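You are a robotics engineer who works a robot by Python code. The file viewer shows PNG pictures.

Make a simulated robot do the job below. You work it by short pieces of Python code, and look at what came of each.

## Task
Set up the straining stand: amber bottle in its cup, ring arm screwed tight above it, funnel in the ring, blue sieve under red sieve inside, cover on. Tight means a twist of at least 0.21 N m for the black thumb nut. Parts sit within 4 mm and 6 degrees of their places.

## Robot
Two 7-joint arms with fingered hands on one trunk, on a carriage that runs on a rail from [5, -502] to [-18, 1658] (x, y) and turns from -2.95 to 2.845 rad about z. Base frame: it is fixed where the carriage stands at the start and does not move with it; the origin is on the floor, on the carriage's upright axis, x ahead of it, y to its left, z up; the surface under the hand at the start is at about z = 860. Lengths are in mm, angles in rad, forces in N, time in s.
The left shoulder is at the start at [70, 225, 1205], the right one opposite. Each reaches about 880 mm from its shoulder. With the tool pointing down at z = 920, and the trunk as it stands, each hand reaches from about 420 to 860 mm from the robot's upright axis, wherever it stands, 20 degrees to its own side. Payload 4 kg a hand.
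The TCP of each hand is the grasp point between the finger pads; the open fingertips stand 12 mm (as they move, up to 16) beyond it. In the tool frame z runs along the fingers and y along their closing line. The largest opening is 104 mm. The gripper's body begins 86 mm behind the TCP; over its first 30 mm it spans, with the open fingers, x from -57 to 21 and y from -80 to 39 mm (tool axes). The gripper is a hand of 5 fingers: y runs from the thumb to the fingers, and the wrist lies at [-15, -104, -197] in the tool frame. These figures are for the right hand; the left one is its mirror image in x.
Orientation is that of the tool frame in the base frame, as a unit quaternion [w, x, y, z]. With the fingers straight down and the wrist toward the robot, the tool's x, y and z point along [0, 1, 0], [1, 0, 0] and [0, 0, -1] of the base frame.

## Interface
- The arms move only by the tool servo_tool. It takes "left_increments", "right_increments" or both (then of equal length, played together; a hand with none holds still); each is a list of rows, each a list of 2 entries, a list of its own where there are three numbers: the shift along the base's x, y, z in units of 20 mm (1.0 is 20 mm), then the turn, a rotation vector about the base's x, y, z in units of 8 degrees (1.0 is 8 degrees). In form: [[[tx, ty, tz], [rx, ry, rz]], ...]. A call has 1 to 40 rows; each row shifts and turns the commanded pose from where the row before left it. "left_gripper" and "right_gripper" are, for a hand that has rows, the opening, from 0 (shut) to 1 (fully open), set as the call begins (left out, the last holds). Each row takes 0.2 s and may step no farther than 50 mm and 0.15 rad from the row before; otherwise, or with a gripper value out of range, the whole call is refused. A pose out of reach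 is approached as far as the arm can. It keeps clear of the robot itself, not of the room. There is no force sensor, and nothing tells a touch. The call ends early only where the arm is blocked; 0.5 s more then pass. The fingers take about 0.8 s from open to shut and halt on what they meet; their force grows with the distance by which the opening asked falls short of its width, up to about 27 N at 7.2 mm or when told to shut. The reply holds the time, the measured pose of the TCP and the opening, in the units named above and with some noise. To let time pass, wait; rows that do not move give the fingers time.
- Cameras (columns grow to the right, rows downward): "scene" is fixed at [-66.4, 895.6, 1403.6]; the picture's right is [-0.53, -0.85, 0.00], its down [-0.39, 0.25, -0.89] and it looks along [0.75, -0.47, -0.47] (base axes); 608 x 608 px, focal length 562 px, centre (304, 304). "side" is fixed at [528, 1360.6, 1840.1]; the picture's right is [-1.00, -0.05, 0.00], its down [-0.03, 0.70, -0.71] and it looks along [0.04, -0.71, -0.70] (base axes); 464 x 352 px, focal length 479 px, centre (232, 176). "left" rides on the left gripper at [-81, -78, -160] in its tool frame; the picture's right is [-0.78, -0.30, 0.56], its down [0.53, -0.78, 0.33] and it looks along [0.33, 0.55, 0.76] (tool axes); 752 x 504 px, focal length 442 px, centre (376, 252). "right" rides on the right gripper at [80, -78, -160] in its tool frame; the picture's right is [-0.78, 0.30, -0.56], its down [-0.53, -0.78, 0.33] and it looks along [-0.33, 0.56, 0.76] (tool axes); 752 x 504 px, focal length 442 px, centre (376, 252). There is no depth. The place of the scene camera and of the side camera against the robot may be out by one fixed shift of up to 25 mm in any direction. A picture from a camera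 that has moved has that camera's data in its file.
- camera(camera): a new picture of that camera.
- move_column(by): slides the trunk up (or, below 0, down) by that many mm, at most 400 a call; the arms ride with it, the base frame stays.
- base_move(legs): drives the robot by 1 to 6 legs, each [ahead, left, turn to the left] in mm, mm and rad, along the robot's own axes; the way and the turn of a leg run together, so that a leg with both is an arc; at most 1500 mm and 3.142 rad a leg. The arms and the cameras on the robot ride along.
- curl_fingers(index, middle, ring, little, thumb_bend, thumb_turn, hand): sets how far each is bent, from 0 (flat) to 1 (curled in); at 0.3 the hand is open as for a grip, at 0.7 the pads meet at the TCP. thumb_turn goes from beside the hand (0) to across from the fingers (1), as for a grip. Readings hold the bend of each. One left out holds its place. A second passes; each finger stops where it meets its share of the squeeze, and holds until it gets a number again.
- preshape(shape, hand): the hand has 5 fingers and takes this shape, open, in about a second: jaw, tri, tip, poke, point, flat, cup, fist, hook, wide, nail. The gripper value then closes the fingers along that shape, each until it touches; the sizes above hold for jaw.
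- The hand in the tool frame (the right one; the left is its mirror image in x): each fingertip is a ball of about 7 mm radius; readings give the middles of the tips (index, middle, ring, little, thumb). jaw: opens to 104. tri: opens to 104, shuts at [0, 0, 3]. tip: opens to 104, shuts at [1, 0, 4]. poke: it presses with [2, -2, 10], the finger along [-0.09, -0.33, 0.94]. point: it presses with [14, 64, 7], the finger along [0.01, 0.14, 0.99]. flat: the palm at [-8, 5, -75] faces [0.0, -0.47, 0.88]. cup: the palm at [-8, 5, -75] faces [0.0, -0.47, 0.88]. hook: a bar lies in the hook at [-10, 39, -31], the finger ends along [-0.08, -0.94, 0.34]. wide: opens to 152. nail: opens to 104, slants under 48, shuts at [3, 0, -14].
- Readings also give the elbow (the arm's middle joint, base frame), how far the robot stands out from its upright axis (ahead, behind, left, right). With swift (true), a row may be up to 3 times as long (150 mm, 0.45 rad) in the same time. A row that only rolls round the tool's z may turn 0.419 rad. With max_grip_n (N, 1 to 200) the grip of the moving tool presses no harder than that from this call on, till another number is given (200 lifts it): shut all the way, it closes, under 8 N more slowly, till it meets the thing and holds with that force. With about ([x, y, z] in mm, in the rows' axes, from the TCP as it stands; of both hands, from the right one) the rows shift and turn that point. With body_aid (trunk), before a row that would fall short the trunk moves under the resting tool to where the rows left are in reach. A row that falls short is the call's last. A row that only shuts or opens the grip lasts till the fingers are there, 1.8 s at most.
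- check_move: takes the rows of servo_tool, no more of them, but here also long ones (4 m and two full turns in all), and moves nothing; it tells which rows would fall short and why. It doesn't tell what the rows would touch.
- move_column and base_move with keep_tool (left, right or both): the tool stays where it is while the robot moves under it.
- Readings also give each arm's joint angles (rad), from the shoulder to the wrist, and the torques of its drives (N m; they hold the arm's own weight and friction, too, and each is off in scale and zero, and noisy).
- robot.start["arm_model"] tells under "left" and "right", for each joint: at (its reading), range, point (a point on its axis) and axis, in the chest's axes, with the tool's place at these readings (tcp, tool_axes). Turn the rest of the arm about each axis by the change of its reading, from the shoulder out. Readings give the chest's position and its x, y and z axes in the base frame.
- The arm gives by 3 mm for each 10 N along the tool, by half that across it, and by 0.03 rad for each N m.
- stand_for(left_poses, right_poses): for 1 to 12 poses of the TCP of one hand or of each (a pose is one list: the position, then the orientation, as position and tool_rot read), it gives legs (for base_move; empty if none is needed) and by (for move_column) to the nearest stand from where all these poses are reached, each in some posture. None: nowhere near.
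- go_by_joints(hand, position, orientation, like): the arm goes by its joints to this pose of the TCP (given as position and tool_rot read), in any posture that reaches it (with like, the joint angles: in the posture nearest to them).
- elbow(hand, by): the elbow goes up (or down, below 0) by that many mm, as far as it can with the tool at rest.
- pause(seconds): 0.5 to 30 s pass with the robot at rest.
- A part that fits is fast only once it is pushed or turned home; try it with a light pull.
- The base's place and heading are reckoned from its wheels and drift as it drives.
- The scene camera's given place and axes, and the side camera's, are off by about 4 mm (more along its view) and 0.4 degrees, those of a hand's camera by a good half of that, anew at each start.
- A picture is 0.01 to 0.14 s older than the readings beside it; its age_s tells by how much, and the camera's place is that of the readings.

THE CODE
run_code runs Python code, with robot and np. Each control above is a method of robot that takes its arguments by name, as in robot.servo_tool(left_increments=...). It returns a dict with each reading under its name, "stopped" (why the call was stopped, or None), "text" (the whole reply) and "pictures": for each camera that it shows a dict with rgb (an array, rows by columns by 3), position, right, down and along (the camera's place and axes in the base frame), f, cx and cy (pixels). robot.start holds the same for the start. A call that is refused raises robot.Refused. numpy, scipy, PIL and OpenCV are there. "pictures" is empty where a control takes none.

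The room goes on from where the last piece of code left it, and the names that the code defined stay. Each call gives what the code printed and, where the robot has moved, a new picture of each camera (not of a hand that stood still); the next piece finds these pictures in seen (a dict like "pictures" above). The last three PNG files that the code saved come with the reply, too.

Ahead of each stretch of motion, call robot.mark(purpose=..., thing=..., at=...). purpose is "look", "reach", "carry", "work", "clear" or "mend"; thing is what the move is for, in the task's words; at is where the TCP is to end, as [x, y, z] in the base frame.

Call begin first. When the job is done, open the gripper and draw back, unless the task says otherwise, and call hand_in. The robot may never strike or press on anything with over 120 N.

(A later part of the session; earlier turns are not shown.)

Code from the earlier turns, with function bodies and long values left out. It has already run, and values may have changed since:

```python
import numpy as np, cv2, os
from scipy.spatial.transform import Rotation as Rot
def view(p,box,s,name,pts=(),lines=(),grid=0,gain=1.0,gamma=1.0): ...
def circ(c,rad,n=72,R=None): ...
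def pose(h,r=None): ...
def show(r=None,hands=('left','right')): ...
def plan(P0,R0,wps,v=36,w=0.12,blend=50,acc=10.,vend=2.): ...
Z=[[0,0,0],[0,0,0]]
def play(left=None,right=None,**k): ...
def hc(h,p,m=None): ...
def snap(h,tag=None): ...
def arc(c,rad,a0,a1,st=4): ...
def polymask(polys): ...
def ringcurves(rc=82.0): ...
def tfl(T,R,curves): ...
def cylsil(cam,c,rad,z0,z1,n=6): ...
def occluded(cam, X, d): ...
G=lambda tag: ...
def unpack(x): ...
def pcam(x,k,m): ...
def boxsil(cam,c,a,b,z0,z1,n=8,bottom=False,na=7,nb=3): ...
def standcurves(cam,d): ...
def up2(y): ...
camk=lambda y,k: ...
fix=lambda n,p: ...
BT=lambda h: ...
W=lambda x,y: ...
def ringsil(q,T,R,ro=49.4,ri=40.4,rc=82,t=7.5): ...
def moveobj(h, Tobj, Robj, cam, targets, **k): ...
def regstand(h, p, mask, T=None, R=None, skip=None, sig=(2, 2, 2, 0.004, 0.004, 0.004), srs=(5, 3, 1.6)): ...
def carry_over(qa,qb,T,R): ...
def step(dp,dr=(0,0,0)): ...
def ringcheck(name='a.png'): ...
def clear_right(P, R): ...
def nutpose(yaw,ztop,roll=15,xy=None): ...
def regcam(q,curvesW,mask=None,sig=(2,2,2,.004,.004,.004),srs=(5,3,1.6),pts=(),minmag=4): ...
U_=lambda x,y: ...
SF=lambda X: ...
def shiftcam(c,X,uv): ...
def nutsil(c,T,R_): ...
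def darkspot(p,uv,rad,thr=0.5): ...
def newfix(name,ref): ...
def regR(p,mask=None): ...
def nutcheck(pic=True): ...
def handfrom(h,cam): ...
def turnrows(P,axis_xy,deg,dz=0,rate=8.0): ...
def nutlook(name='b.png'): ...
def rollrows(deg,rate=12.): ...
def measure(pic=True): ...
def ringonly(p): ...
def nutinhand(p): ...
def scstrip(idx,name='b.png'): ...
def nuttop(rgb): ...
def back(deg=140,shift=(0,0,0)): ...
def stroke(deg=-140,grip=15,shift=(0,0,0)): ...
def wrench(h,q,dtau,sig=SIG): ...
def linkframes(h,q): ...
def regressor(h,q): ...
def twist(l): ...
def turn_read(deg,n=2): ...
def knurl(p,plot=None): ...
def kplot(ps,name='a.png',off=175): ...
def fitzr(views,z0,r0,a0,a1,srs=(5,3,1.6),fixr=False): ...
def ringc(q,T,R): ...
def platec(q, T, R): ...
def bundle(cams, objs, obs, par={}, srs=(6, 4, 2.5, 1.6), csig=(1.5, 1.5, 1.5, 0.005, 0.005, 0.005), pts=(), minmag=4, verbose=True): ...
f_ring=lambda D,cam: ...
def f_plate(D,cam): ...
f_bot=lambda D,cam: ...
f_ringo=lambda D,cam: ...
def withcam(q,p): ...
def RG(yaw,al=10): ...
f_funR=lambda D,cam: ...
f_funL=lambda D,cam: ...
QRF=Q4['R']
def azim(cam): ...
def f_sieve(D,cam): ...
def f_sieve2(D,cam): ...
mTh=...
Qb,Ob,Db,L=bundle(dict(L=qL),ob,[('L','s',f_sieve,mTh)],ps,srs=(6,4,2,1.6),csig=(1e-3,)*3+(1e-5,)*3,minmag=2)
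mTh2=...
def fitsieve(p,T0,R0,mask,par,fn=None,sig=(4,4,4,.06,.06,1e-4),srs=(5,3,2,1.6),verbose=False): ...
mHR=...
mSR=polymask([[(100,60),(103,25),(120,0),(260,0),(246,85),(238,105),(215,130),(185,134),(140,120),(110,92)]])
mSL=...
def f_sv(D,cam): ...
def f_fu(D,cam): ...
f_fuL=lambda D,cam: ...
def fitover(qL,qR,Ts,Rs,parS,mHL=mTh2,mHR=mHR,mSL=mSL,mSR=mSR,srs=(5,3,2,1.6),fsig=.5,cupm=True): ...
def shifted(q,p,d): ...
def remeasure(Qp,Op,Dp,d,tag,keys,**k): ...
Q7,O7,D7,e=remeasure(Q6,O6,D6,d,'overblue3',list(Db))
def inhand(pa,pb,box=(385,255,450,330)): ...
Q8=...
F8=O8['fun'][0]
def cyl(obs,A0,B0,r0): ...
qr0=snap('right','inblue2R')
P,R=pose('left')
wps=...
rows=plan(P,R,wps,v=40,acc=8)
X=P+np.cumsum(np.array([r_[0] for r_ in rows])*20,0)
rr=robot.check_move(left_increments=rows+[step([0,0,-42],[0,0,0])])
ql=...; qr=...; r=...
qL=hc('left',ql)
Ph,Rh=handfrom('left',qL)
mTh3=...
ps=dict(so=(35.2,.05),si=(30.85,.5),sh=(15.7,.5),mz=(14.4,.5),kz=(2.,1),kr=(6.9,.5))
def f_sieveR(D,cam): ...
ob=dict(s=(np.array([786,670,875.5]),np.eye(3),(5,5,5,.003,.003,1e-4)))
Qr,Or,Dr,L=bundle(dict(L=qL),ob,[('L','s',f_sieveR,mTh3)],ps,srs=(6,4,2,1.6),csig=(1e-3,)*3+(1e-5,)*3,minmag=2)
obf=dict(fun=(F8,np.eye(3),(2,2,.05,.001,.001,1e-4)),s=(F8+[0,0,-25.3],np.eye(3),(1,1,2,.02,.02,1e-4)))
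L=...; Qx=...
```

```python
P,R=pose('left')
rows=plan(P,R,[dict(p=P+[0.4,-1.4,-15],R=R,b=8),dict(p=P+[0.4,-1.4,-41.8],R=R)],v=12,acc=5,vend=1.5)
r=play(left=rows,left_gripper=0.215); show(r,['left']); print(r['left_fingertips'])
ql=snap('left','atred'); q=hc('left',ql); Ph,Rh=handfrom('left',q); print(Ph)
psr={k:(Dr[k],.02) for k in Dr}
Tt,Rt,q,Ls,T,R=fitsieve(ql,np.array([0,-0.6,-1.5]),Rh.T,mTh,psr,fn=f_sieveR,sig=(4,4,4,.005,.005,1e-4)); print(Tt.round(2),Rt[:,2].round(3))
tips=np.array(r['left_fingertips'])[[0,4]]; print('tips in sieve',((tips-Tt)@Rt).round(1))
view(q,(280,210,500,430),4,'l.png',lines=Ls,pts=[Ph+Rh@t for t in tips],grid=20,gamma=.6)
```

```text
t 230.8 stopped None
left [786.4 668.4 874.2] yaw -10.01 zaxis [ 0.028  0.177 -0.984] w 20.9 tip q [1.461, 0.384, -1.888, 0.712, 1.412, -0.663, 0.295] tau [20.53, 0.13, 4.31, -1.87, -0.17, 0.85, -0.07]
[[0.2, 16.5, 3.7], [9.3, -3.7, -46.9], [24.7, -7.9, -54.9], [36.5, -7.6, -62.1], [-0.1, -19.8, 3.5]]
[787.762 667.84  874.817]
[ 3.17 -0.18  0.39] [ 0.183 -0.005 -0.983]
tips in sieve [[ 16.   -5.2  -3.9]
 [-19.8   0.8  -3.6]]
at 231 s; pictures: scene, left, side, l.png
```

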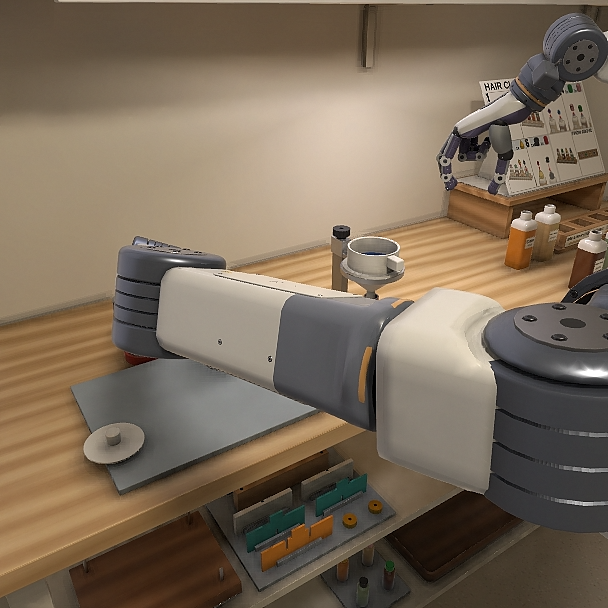

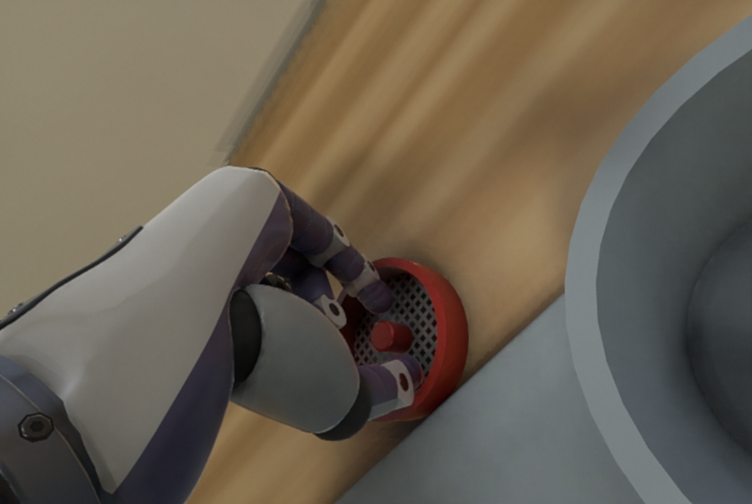

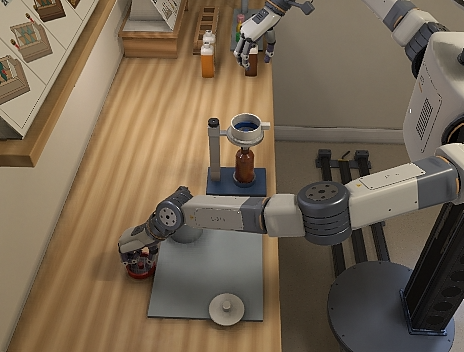

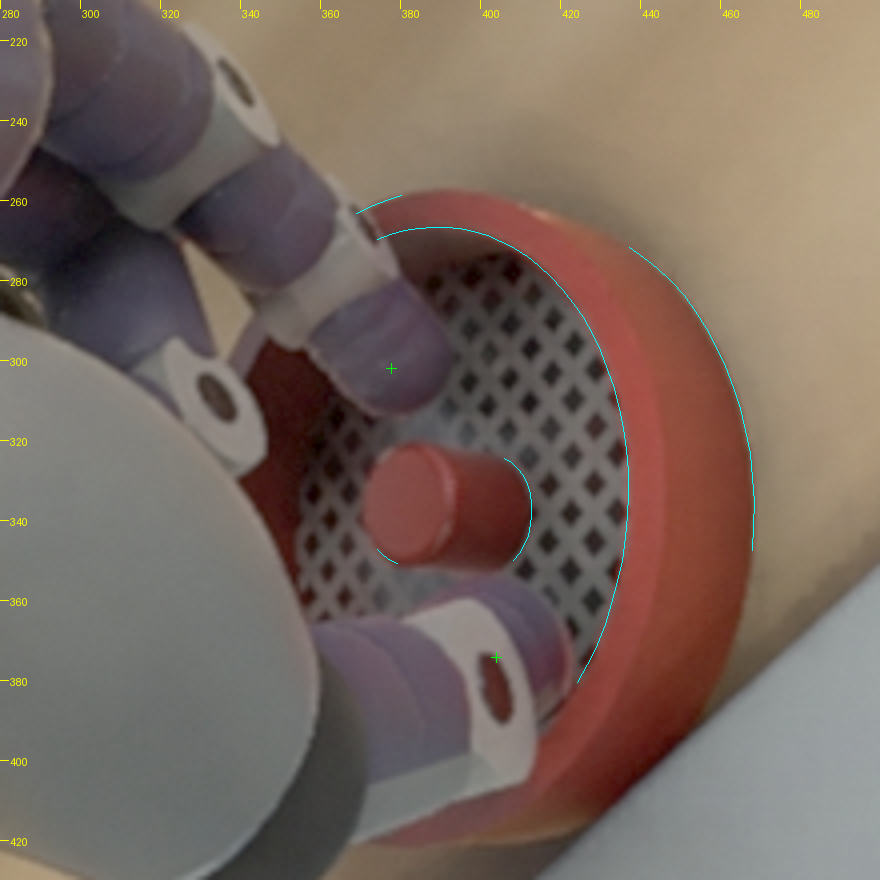

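```python
r=play(left=[step([0.8,3.2,-1.4],[0,0,0])]); show(r,['left'])
ql=snap('left','atred2'); q=hc('left',ql); Ph,Rh=handfrom('left',q)
Tt,Rt,q,Ls,T,R=fitsieve(ql,np.array([0,-0.6,-1.5]),Rh.T,mTh,psr,fn=f_sieveR,sig=(4,4,4,.005,.005,1e-4)); print(Tt.round(2),Rt[:,2].round(3))
view(q,(280,210,500,430),4,'a.png',lines=Ls,grid=20,gamma=.6)
if abs(Tt[0]+0.3)<1.2 and abs(Tt[1]+0.6)<1.8 and Tt[2]<-0.6:
    r=play(left=[Z,Z],left_gripper=0.0,max_grip_n=10); show(r,['left']); print(r['left_fingertips'])
    ql=snap('left','gripred')
    Tt,Rt,q,Ls,T,R=fitsieve(ql,Tt,Rt,mTh2,psr,fn=f_sieveR,sig=(4,4,4,.02,.02,1e-4)); print(Tt.round(2),Rt[:,2].round(3))
    tips=np.array(r['left_fingertips'])[[0,4]]; print('tips in sieve',((tips-Tt)@Rt).round(1))
    view(q,(280,210,500,430),4,'l.png',lines=Ls,grid=20,gamma=.6)
```

```text
t 231.4 stopped None
left [787.4 671.8 874.2] yaw -10.01 zaxis [ 0.03   0.178 -0.984] w 22.6 tip q [1.456, 0.382, -1.883, 0.7, 1.417, -0.66, 0.279] tau [19.53, 0.79, 3.84, -1.75, -0.23, 0.44, -0.04]
[ 2.07 -1.03 -1.34] [ 0.181 -0.    -0.984]
at 231 s; pictures: scene, side, a.png
```

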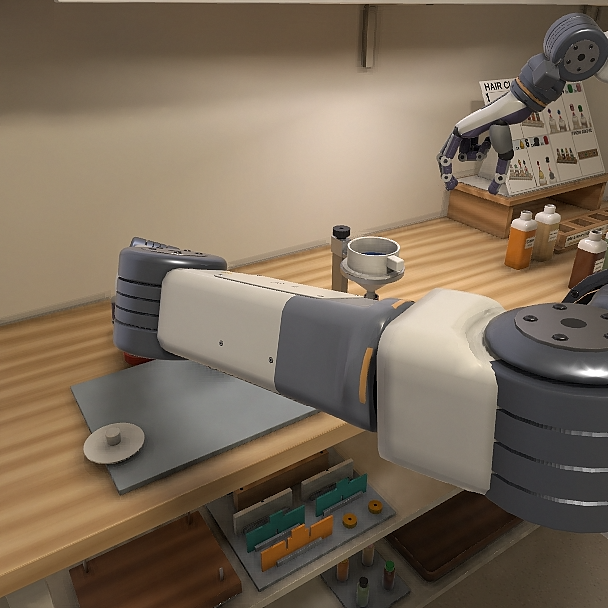

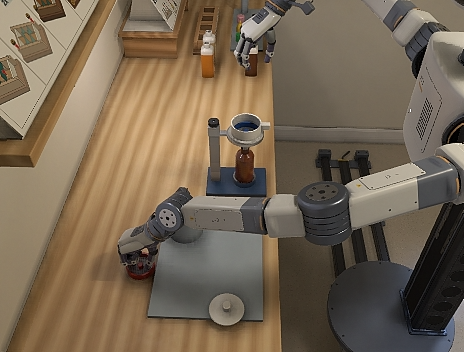

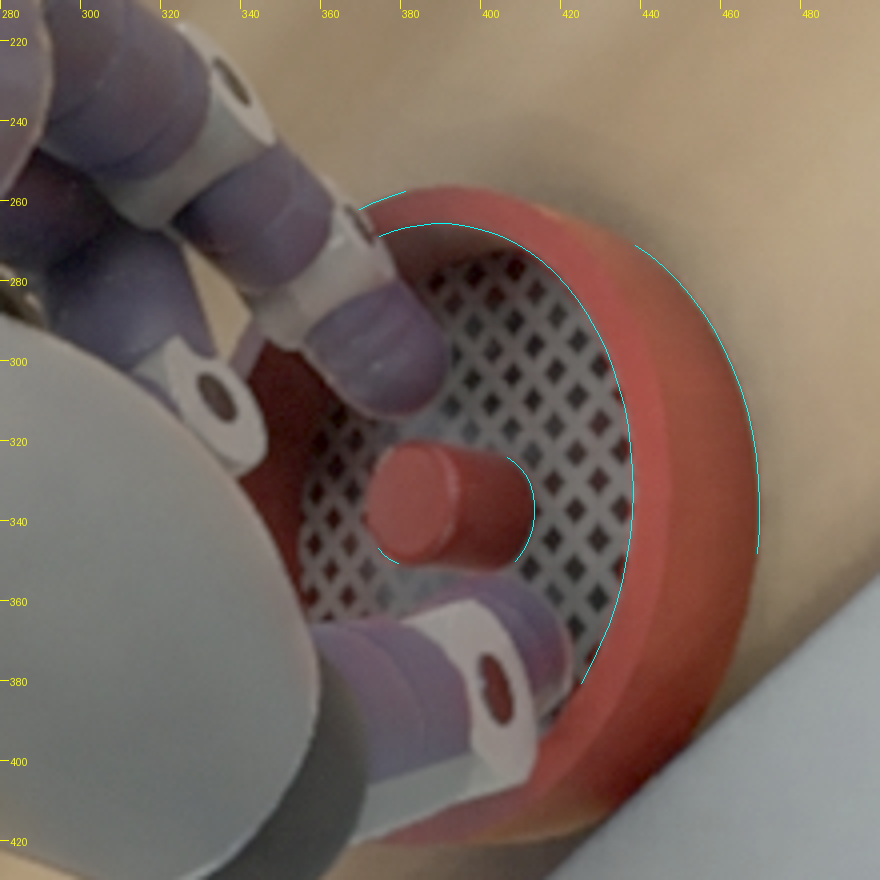

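```python
r=play(left=[Z,Z],left_gripper=0.0,max_grip_n=10); show(r,['left']); print(r['left_fingertips'])
ql=snap('left','gripred')
Tt,Rt,q,Ls,T,R=fitsieve(ql,Tt,Rt,mTh2,psr,fn=f_sieveR,sig=(4,4,4,.02,.02,1e-4)); print(Tt.round(2),Rt[:,2].round(3))
tips=np.array(r['left_fingertips'])[[0,4]]; print('tips in sieve',((tips-Tt)@Rt).round(1))
view(q,(280,210,500,430),4,'l.png',lines=Ls,grid=20,gamma=.6)
```

```text
t 232.3 stopped None
left [788.1 671.1 875.8] yaw -10.02 zaxis [ 0.031  0.177 -0.984] w 9.8 tip q [1.457, 0.386, -1.883, 0.705, 1.415, -0.66, 0.284] tau [18.44, 0.91, 3.37, -1.1, -0.02, 0.08, -0.04]
[[-0.7, 9.6, 5.1], [8.9, -4.1, -46.9], [24.7, -7.9, -54.9], [36.5, -7.6, -62.1], [-0.3, -18.0, 2.7]]
[ 1.76 -1.45  0.89] [ 0.183 -0.003 -0.983]
tips in sieve [[ 10.6  -3.6  -4.6]
 [-16.6   1.2  -2.1]]
at 232 s; pictures: scene, left, side, l.png
```

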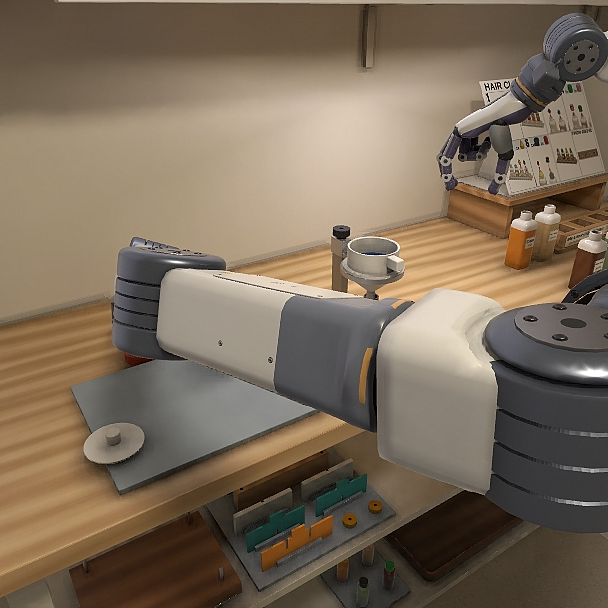

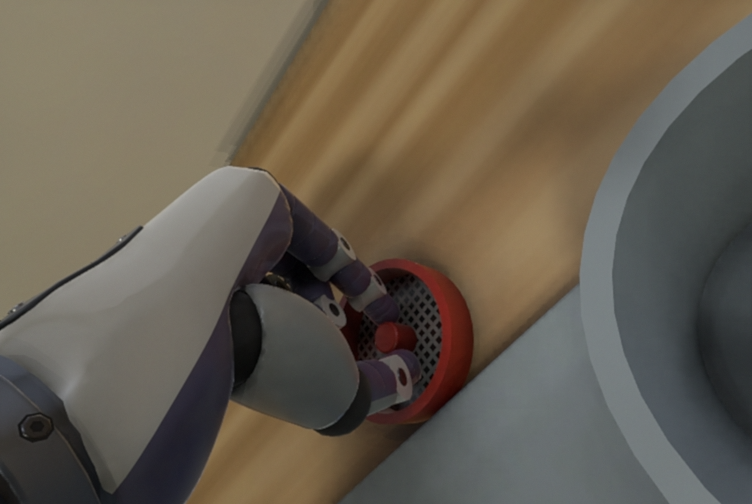

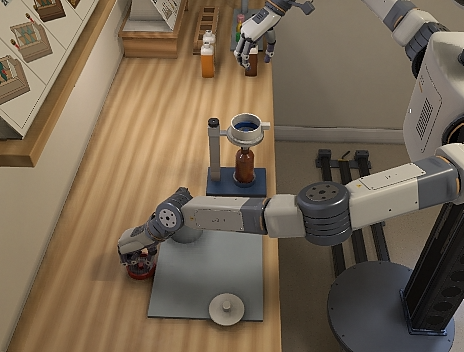

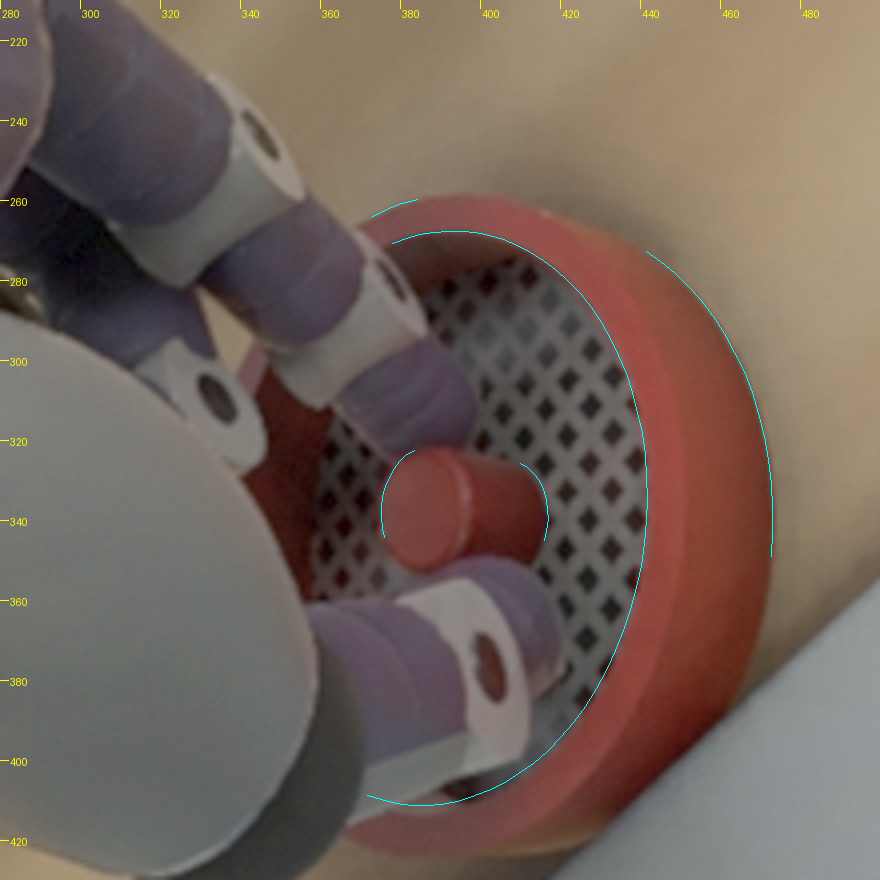

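```python
r=play(left=[step([0,0.6,1.6],[0,0,0]),Z,Z],left_gripper=0.0,max_grip_n=10); show(r,['left']); print(r['left_fingertips'],r['left_bend'])
ql=snap('left','gripred2')
Tt,Rt,q,Ls,T,R=fitsieve(ql,Tt,Rt,mTh2,psr,fn=f_sieveR,sig=(4,4,4,.02,.02,1e-4)); print(Tt.round(2),Rt[:,2].round(3))
tips=np.array(r['left_fingertips'])[[0,4]]; print('tips in sieve',((tips-Tt)@Rt).round(1))
view(q,(280,210,500,430),4,'l.png',lines=Ls,grid=20,gamma=.6)
```

```text
t 233.4 stopped None
left [787.1 672.7 874.5] yaw -10.01 zaxis [ 0.028  0.177 -0.984] w 6.6 tip q [1.457, 0.387, -1.881, 0.705, 1.417, -0.663, 0.279] tau [20.12, 0.32, 3.91, -1.99, -0.2, 0.53, -0.04]
[[-1.2, 7.8, 4.4], [9.1, -3.6, -55.3], [24.5, -7.5, -61.9], [35.7, -8.1, -66.3], [-0.3, -17.2, 2.4]] [0.68, 0.98, 1.0, 1.0, 0.64, 1.0]
[ 1.48 -3.13 -0.39] [ 0.18  -0.008 -0.984]
tips in sieve [[ 10.4  -3.7  -5.3]
 [-14.1   1.2  -3. ]]
at 233 s; pictures: scene, left, side, l.png
```

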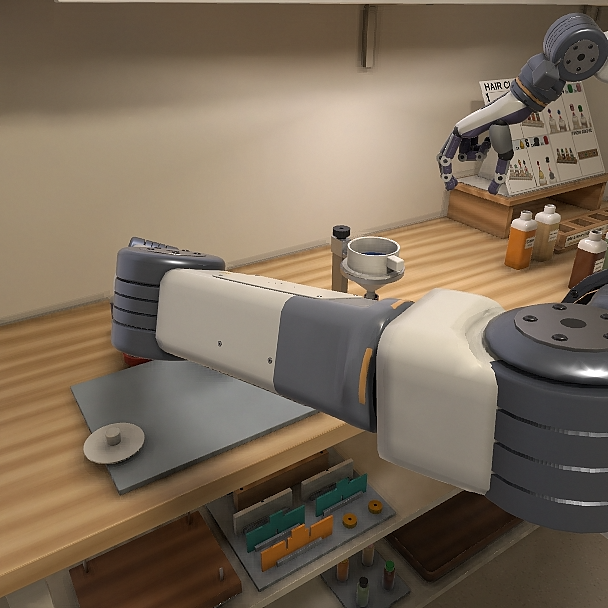

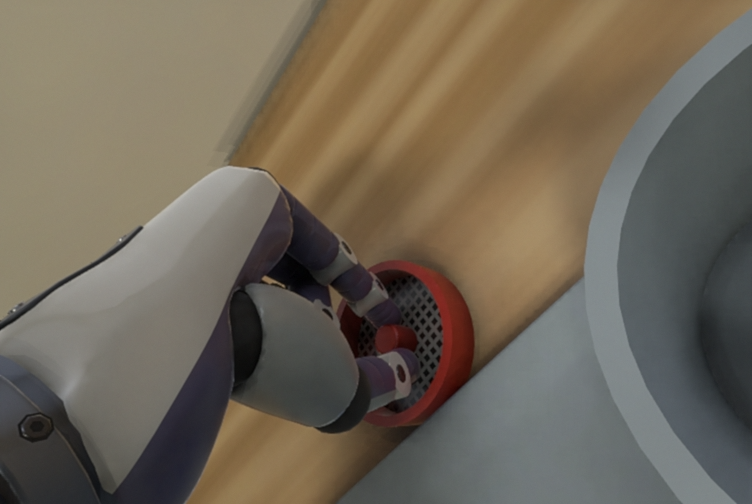

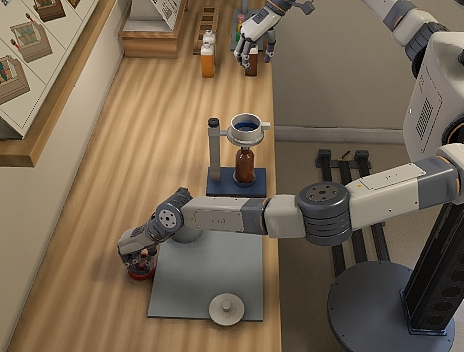

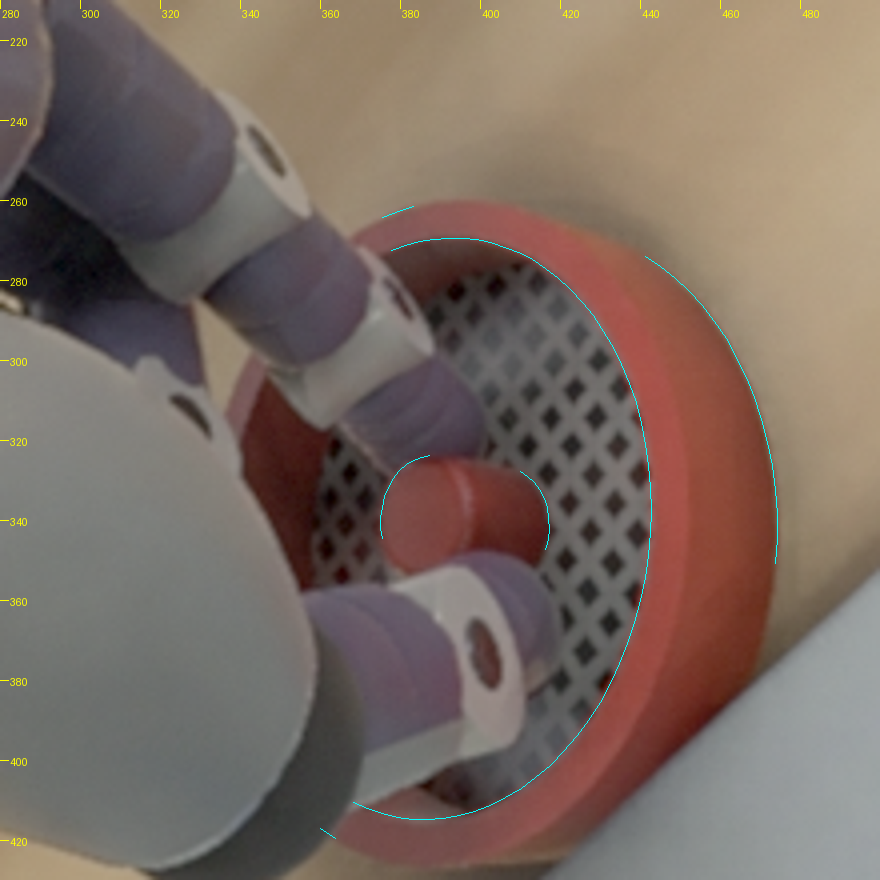

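```python
robot.mark(purpose='carry',thing='red sieve',at=[542,372,1074])
r=play(left=[step([0.3,0,1.5],[0,0,0]),step([0.5,0,3.5],[0,0,0]),step([0.5,0,6],[0,0,0]),step([0,0,7],[0,0,0])]); show(r,['left']); print(r['left_fingertips'])
ql=snap('left','liftred')
Tt2,Rt2,q,Ls,T,R=fitsieve(ql,Tt+[0,1,0],Rt,mTh2,psr,fn=f_sieveR,srs=(7,5,3,2,1.6)); print(Tt2.round(2),Rt2[:,2].round(3),R[:,2].round(3))
tips=np.array(r['left_fingertips'])[[0,4]]; print('tips in sieve',((tips-Tt2)@Rt2).round(1))
view(q,(280,210,500,430),4,'l.png',lines=Ls,grid=20,gamma=.6)
```

```text
t 234.7 stopped None
left [789.1 675.  892.6] yaw -10.01 zaxis [ 0.028  0.177 -0.984] w 7.1 tip q [1.482, 0.396, -1.868, 0.719, 1.421, -0.693, 0.269] tau [21.09, 0.48, 4.51, -1.83, -0.18, 0.89, -0.05]
[[-1.2, 7.8, 4.4], [9.1, -2.6, -56.2], [24.7, -6.2, -62.8], [36.2, -7.2, -69.3], [-0.1, -17.0, 3.1]]
[ 1.28 -3.06 -0.74] [ 0.181 -0.004 -0.983] [-0.     0.001  1.   ]
tips in sieve [[ 10.4  -3.4  -5.5]
 [-13.9   1.8  -4. ]]
at 235 s; pictures: scene, left, side, l.png
```

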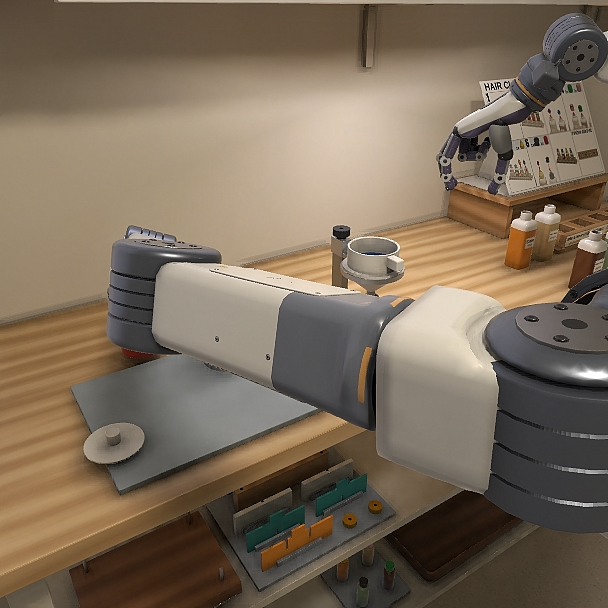

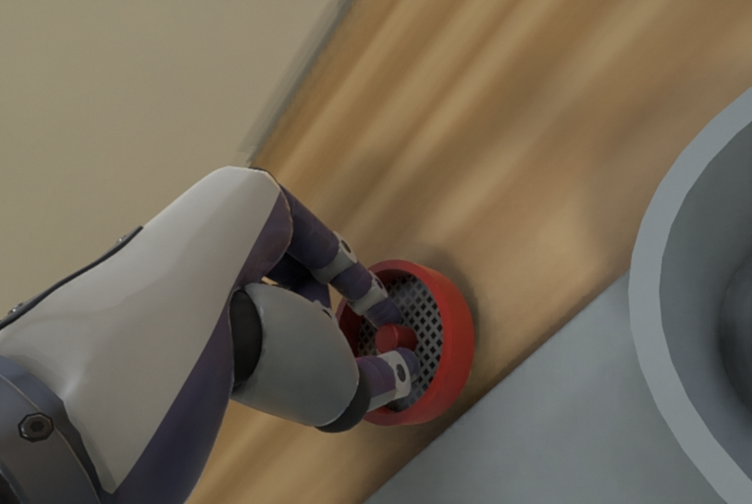

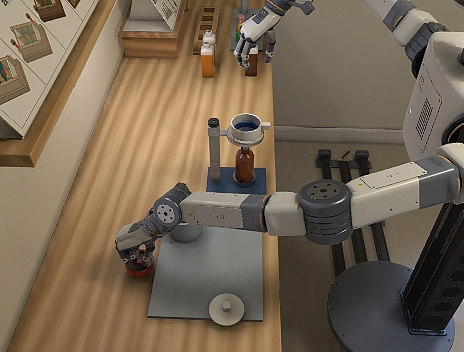

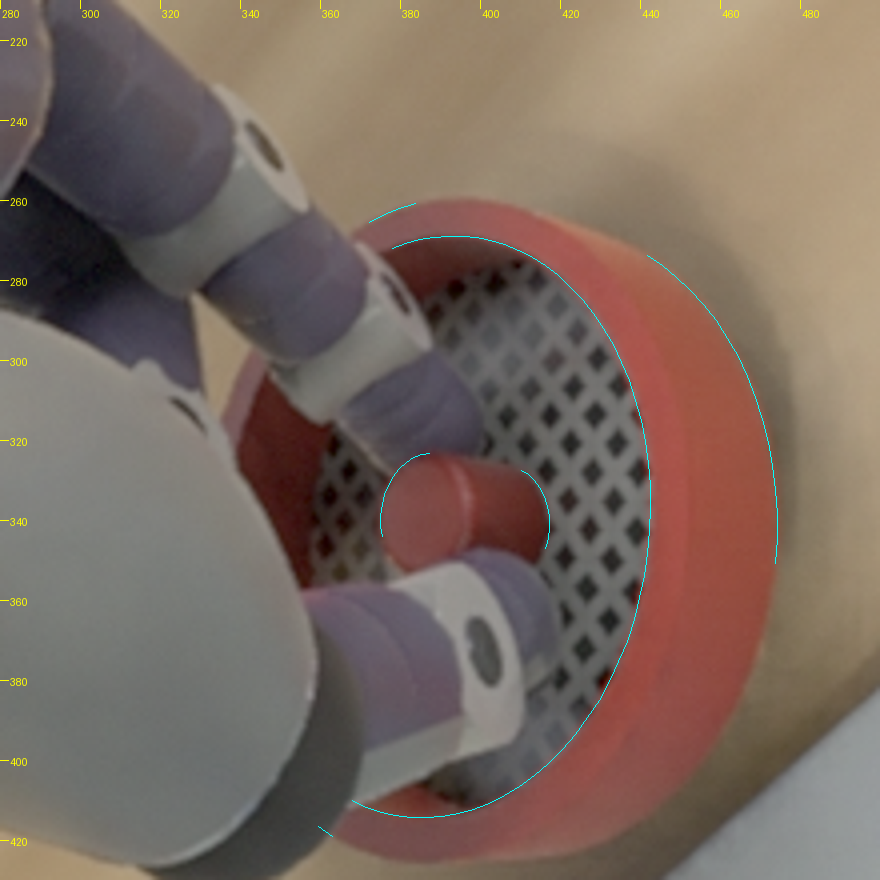

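```python
P,R=pose('left')
wps=[dict(p=[782,668,1020],R=RG(-10),b=75),dict(p=[575,435,1165],R=RG(-45),b=60),dict(p=[544,371,1150],R=RG(-45),b=22,v=26),dict(p=[544,370,1107],R=RG(-45),v=14)]
rows=plan(P,R,wps,v=34,acc=7)+[Z]; X=P+np.cumsum(np.array([r_[0] for r_ in rows])*20,0); print(X.round(0)[-12:])
r=play(left=rows); show(r,['left']); print(r['left_fingertips'])
ql=snap('left','overred'); qr=snap('right','overredR')
Tt3,Rt3,q,Ls,T,R=fitsieve(ql,Tt2,Rt2,mTh2,psr,fn=f_sieveR); print(Tt3.round(2),Rt3[:,2].round(3),R[:,2].round(3))
view(q,(320,220,580,450),3.6,'l.png',grid=20,gamma=.7,lines=Ls); view(qr,(60,0,280,200),4.2,'r.png',grid=20,gamma=.7)
```

```text
[[ 636.  504. 1122.]
 [ 616.  482. 1136.]
 [ 597.  459. 1149.]
 [ 580.  437. 1157.]
 [ 566.  416. 1159.]
 [ 555.  394. 1155.]
 [ 548.  379. 1149.]
 [ 545.  372. 1137.]
 [ 544.  370. 1124.]
 [ 544.  370. 1112.]
 [ 544.  370. 1107.]
 [ 544.  370. 1107.]]
t 239.8 stopped None
left [ 542.4  366.8 1105.9] yaw -44.93 zaxis [ 0.116  0.121 -0.986] w 7.6 tip q [2.002, 0.358, -1.796, 1.758, 1.431, -0.995, 0.67] tau [16.06, 1.42, 6.72, -2.65, -0.66, 0.67, 0.01]
[[-0.9, 7.8, 4.8], [9.1, -2.6, -56.2], [25.7, -4.8, -62.7], [37.2, -6.0, -69.1], [-0.1, -17.0, 3.1]]
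[ 0.97 -2.46 -1.25] [ 0.179  0.036 -0.983] [ 0.036 -0.021  0.999]
at 240 s; pictures: scene, left, side, l.png, r.png
```

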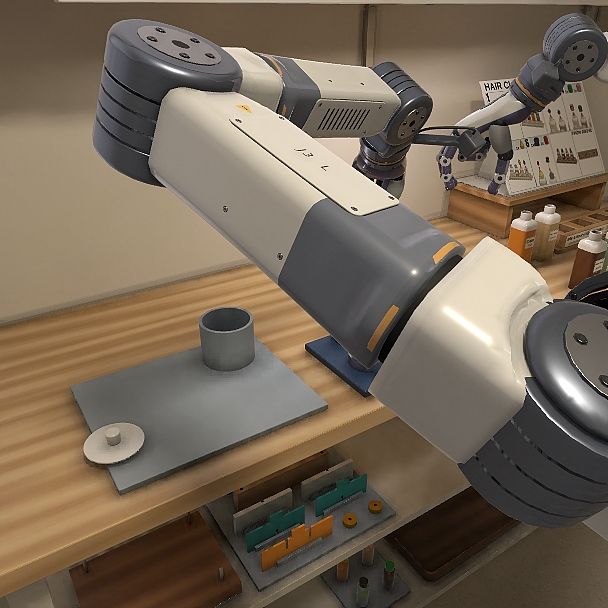

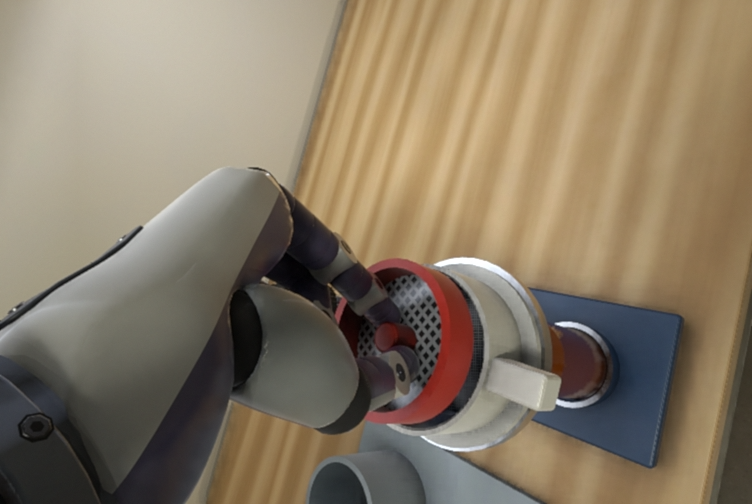

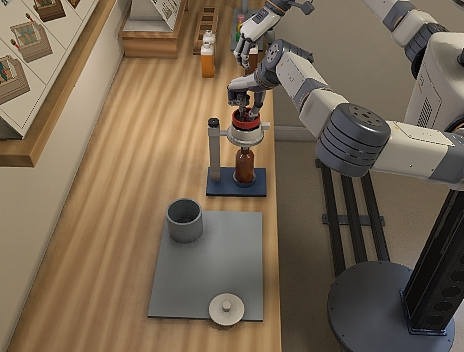

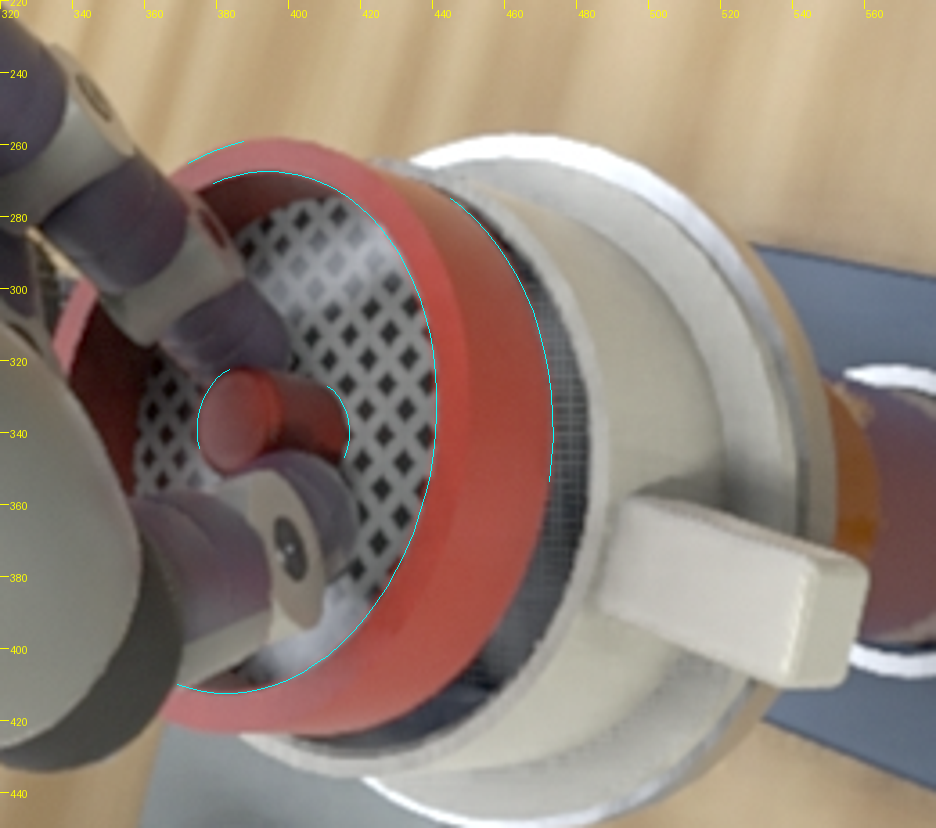

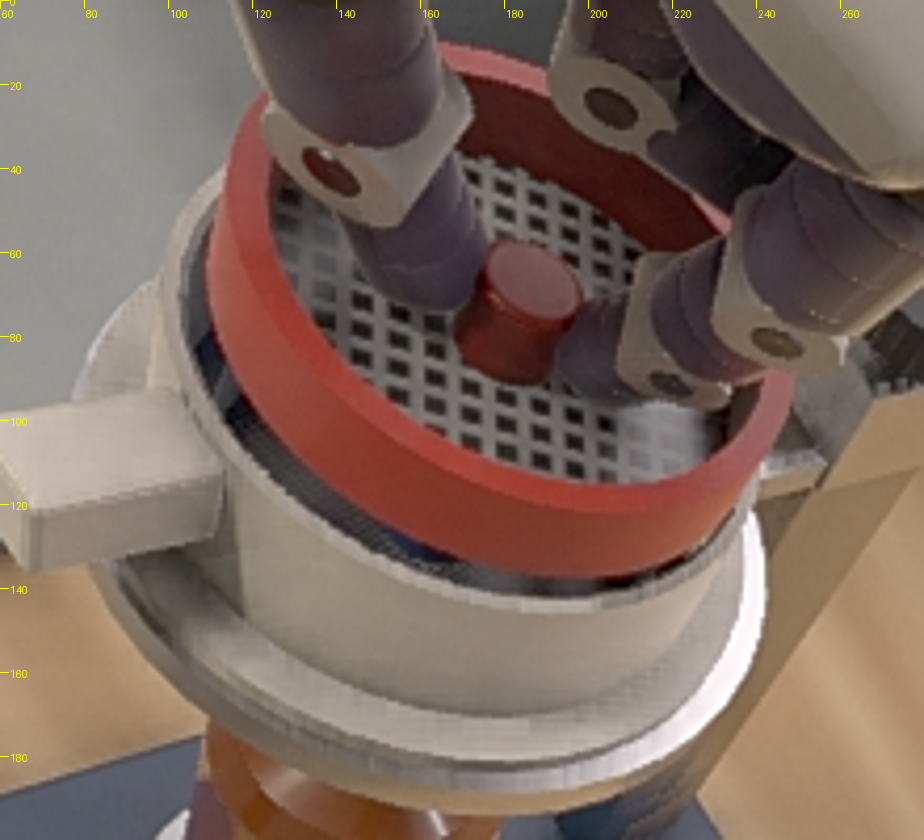

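```python
qL=hc('left',ql); qR=withcam(QRF,qr)
mTh4=polymask([[(250,170),(300,190),(372,262),(403,310),(402,326),(375,328),(372,350),(405,342),(422,355),(422,380),(412,397),(367,416),(340,440),(250,440)]])
mHRr=np.roll(mHR,(9,5),(0,1))|mHR; mSRr=np.roll(mSR,(6,3),(0,1)); mSLr=np.roll(mSL,(7,0),(0,1))
FUN=np.array([542.0,372.45,1083.82])
psr2={k:(D7[k],.1) for k in Db}
Ph,Rh=handfrom('left',qL); cdir=(T-qL['position'])
Q9,O9,D9,L=fitover(qL,qR,T-cdir*0.009,R,psr2,mHL=mTh4,mHR=mHRr,mSR=mSRr,mSL=mSLr,srs=(5,3,2,1.6))
T,R=O9['s']; print('bottom centre - funnel rim',T+R@[0,0,-D9['sh']]-O9['fun'][0])
view(Q9['L'],(320,220,580,450),3.6,'l.png',lines=L['L'],grid=20,gamma=.7); view(Q9['R'],(60,0,280,200),4.2,'r.png',lines=L['R'],grid=20,gamma=.7)
```

```text
cam R [ 0.26  0.07 -0.56] [-0.02 -0.02 -0.02]
cam L [ 0.95  1.74 -2.01] [ 0.08  0.03 -0.21]
stand [ 624.38  371.28 1042.45] axis [ 0. -0.  1.] sd [0.01 0.01 0.01] [0. 0.]
ring [ 543.56  371.49 1041.68] axis [-0.003  0.     1.   ] sd [0.17 0.13 0.19] [0.06 0.06]
fun [ 541.78  372.18 1083.82] axis [0.001 0.001 1.   ] sd [0.21 0.16 0.1 ] [0.11 0.13]
s [ 542.1   370.18 1105.63] axis [ 0.034 -0.02   0.999] sd [0.22 0.18 0.29] [0.19 0.21]
{'x0': (-143.5, 0.01), 'pyn': (-53.2, 0.05), 'ro': (48.64, 0.04), 'fi': (36.37, 0.1), 'fb': (-33.83, 0.05), 'fr': (45.47, 0.05), 'so': (34.91, 0.06), 'si': (30.57, 0.05), 'sh': (15.79, 0.09), 'mz': (14.18, 0.1), 'kz': (2.01, 0.1), 'kr': (6.91, 0.1)}
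[('R', 'stand', 38, 0.01), ('L', 'stand', 28, 0.18), ('R', 'stand', 37, 0.0), ('L', 'stand', 27, 0.02), ('R', 'ring', 42, 0.15), ('L', 'ring', 30, 0.29), ('R', 'fun', 49, 0.18), ('L', 'fun', 31, 0.16), ('R', 's', 96, 0.18), ('L', 's', 97, 0.17)] []
bottom centre - funnel rim [-0.221 -1.685  6.035]
at 240 s; pictures: l.png, r.png
```

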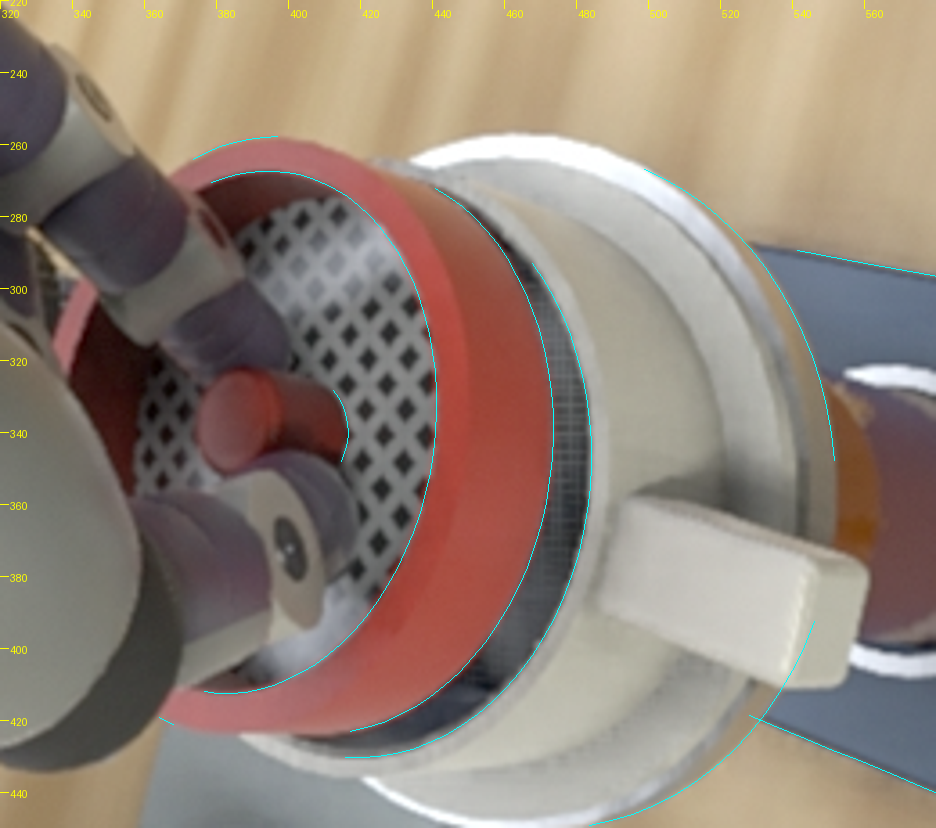

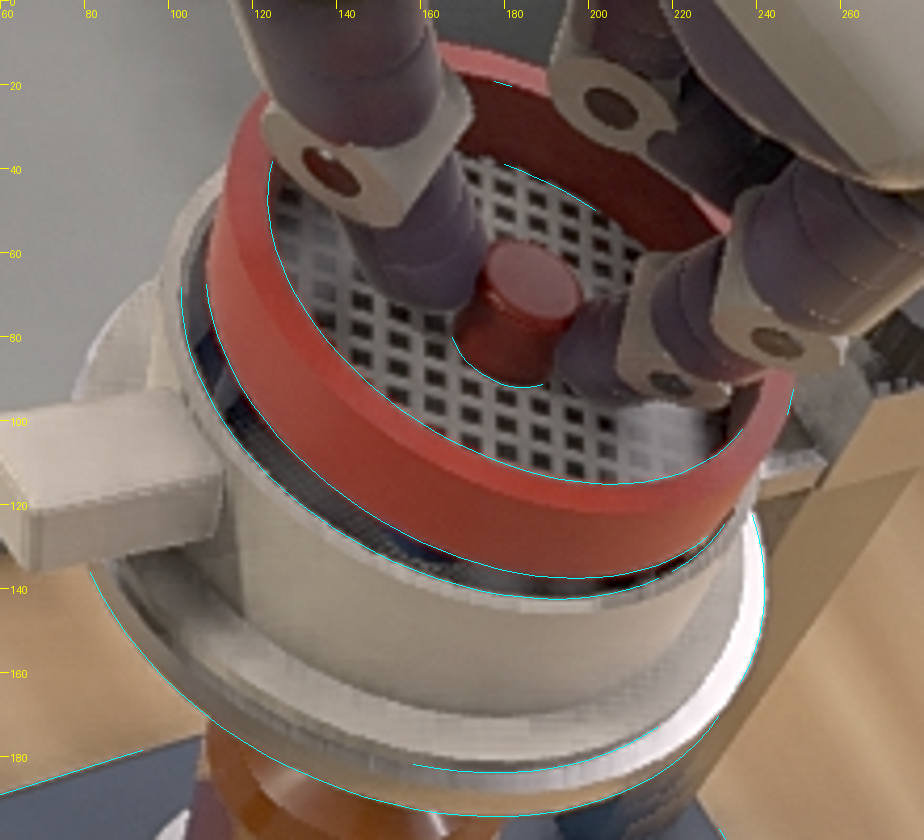

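```python
dr=np.array([-0.02,-0.034,0]); d=np.array([-0.4,2.0,-3.3])
r=play(left=[step(d*.6,np.degrees(dr)*.6),step(d*.4,np.degrees(dr)*.4)]); show(r,['left'])
def rotcam(q,p,dr,c,d):
    Rr=Rot.from_rotvec(dr).as_matrix(); q=withcam(q,p); q['position']=c+Rr@(np.array(q['position'])-c)+d
    for k in('right','down','along'): q[k]=Rr@np.array(q[k])
    return q
def remeasure2(Qp,Op,Dp,d,dr,tag,keys,**k):
    ql=snap('left',tag); qr=snap('right',tag+'R'); T0,R0=Op['s']
    Q,O,D,L=fitover(rotcam(Qp['L'],ql,dr,T0,d),withcam(QRF,qr),T0+d,Rot.from_rotvec(dr).as_matrix()@R0,{k:(Dp[k],.02) for k in keys},**k)
    T,R=O['s']; e=T+R@[0,0,-D['sh']]-O['fun'][0]; print('bottom centre - funnel rim',e.round(2))
    view(Q['L'],(320,220,580,450),3.6,'l.png',lines=L['L'],grid=20,gamma=.7); view(Q['R'],(60,0,280,200),4.2,'r.png',lines=L['R'],grid=20,gamma=.7)
    return Q,O,D,e
Q10,O10,D10,e=remeasure2(Q9,O9,D9,d,dr,'overred2',list(Db),mHL=mTh4,mHR=np.roll(mHR,(9,1),(0,1))|mHRr,mSR=np.roll(mSR,(6,0),(0,1)),mSL=mSLr,srs=(4,3,2,1.6))
```

```text
t 240.6 stopped None
left [ 544.2  369.6 1102.1] yaw -44.94 zaxis [ 0.152  0.102 -0.983] w 7.6 tip q [1.998, 0.38, -1.805, 1.803, 1.36, -0.969, 0.724] tau [15.94, 1.23, 6.69, -3.12, -0.69, 0.73, -0.04]
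cam R [ 0.2   0.15 -0.11] [-0.   -0.02 -0.  ]
cam L [-0.25  0.84  0.01] [-0.1  -0.16 -0.04]
stand [ 624.38  371.28 1042.46] axis [ 0. -0.  1.] sd [0.01 0.01 0.01] [0. 0.]
ring [ 543.71  371.46 1041.66] axis [-0.003 -0.     1.   ] sd [0.13 0.13 0.18] [0.06 0.07]
fun [ 541.95  372.15 1083.79] axis [0. 0. 1.] sd [0.18 0.15 0.1 ] [0.11 0.11]
s [ 541.83  372.7  1102.74] axis [-0.005 -0.002  1.   ] sd [0.17 0.16 0.22] [0.17 0.17]
{'x0': (-143.5, 0.01), 'pyn': (-53.21, 0.05), 'ro': (48.65, 0.04), 'fi': (36.28, 0.08), 'fb': (-33.83, 0.05), 'fr': (45.46, 0.05), 'so': (34.9, 0.02), 'si': (30.56, 0.02), 'sh': (15.79, 0.02), 'mz': (14.18, 0.02), 'kz': (2.01, 0.02), 'kr': (6.92, 0.02)}
[('R', 'stand', 38, 0.0), ('L', 'stand', 30, 0.19), ('R', 'stand', 37, 0.02), ('L', 'stand', 27, 0.02), ('R', 'ring', 42, 0.19), ('L', 'ring', 27, 0.23), ('R', 'fun', 41, 0.09), ('L', 'fun', 35, 0.16), ('R', 's', 95, 0.03), ('L', 's', 97, 0.18)] []
bottom centre - funnel rim [-0.05  0.57  3.16]
at 241 s; pictures: scene, left, side, l.png, r.png
```

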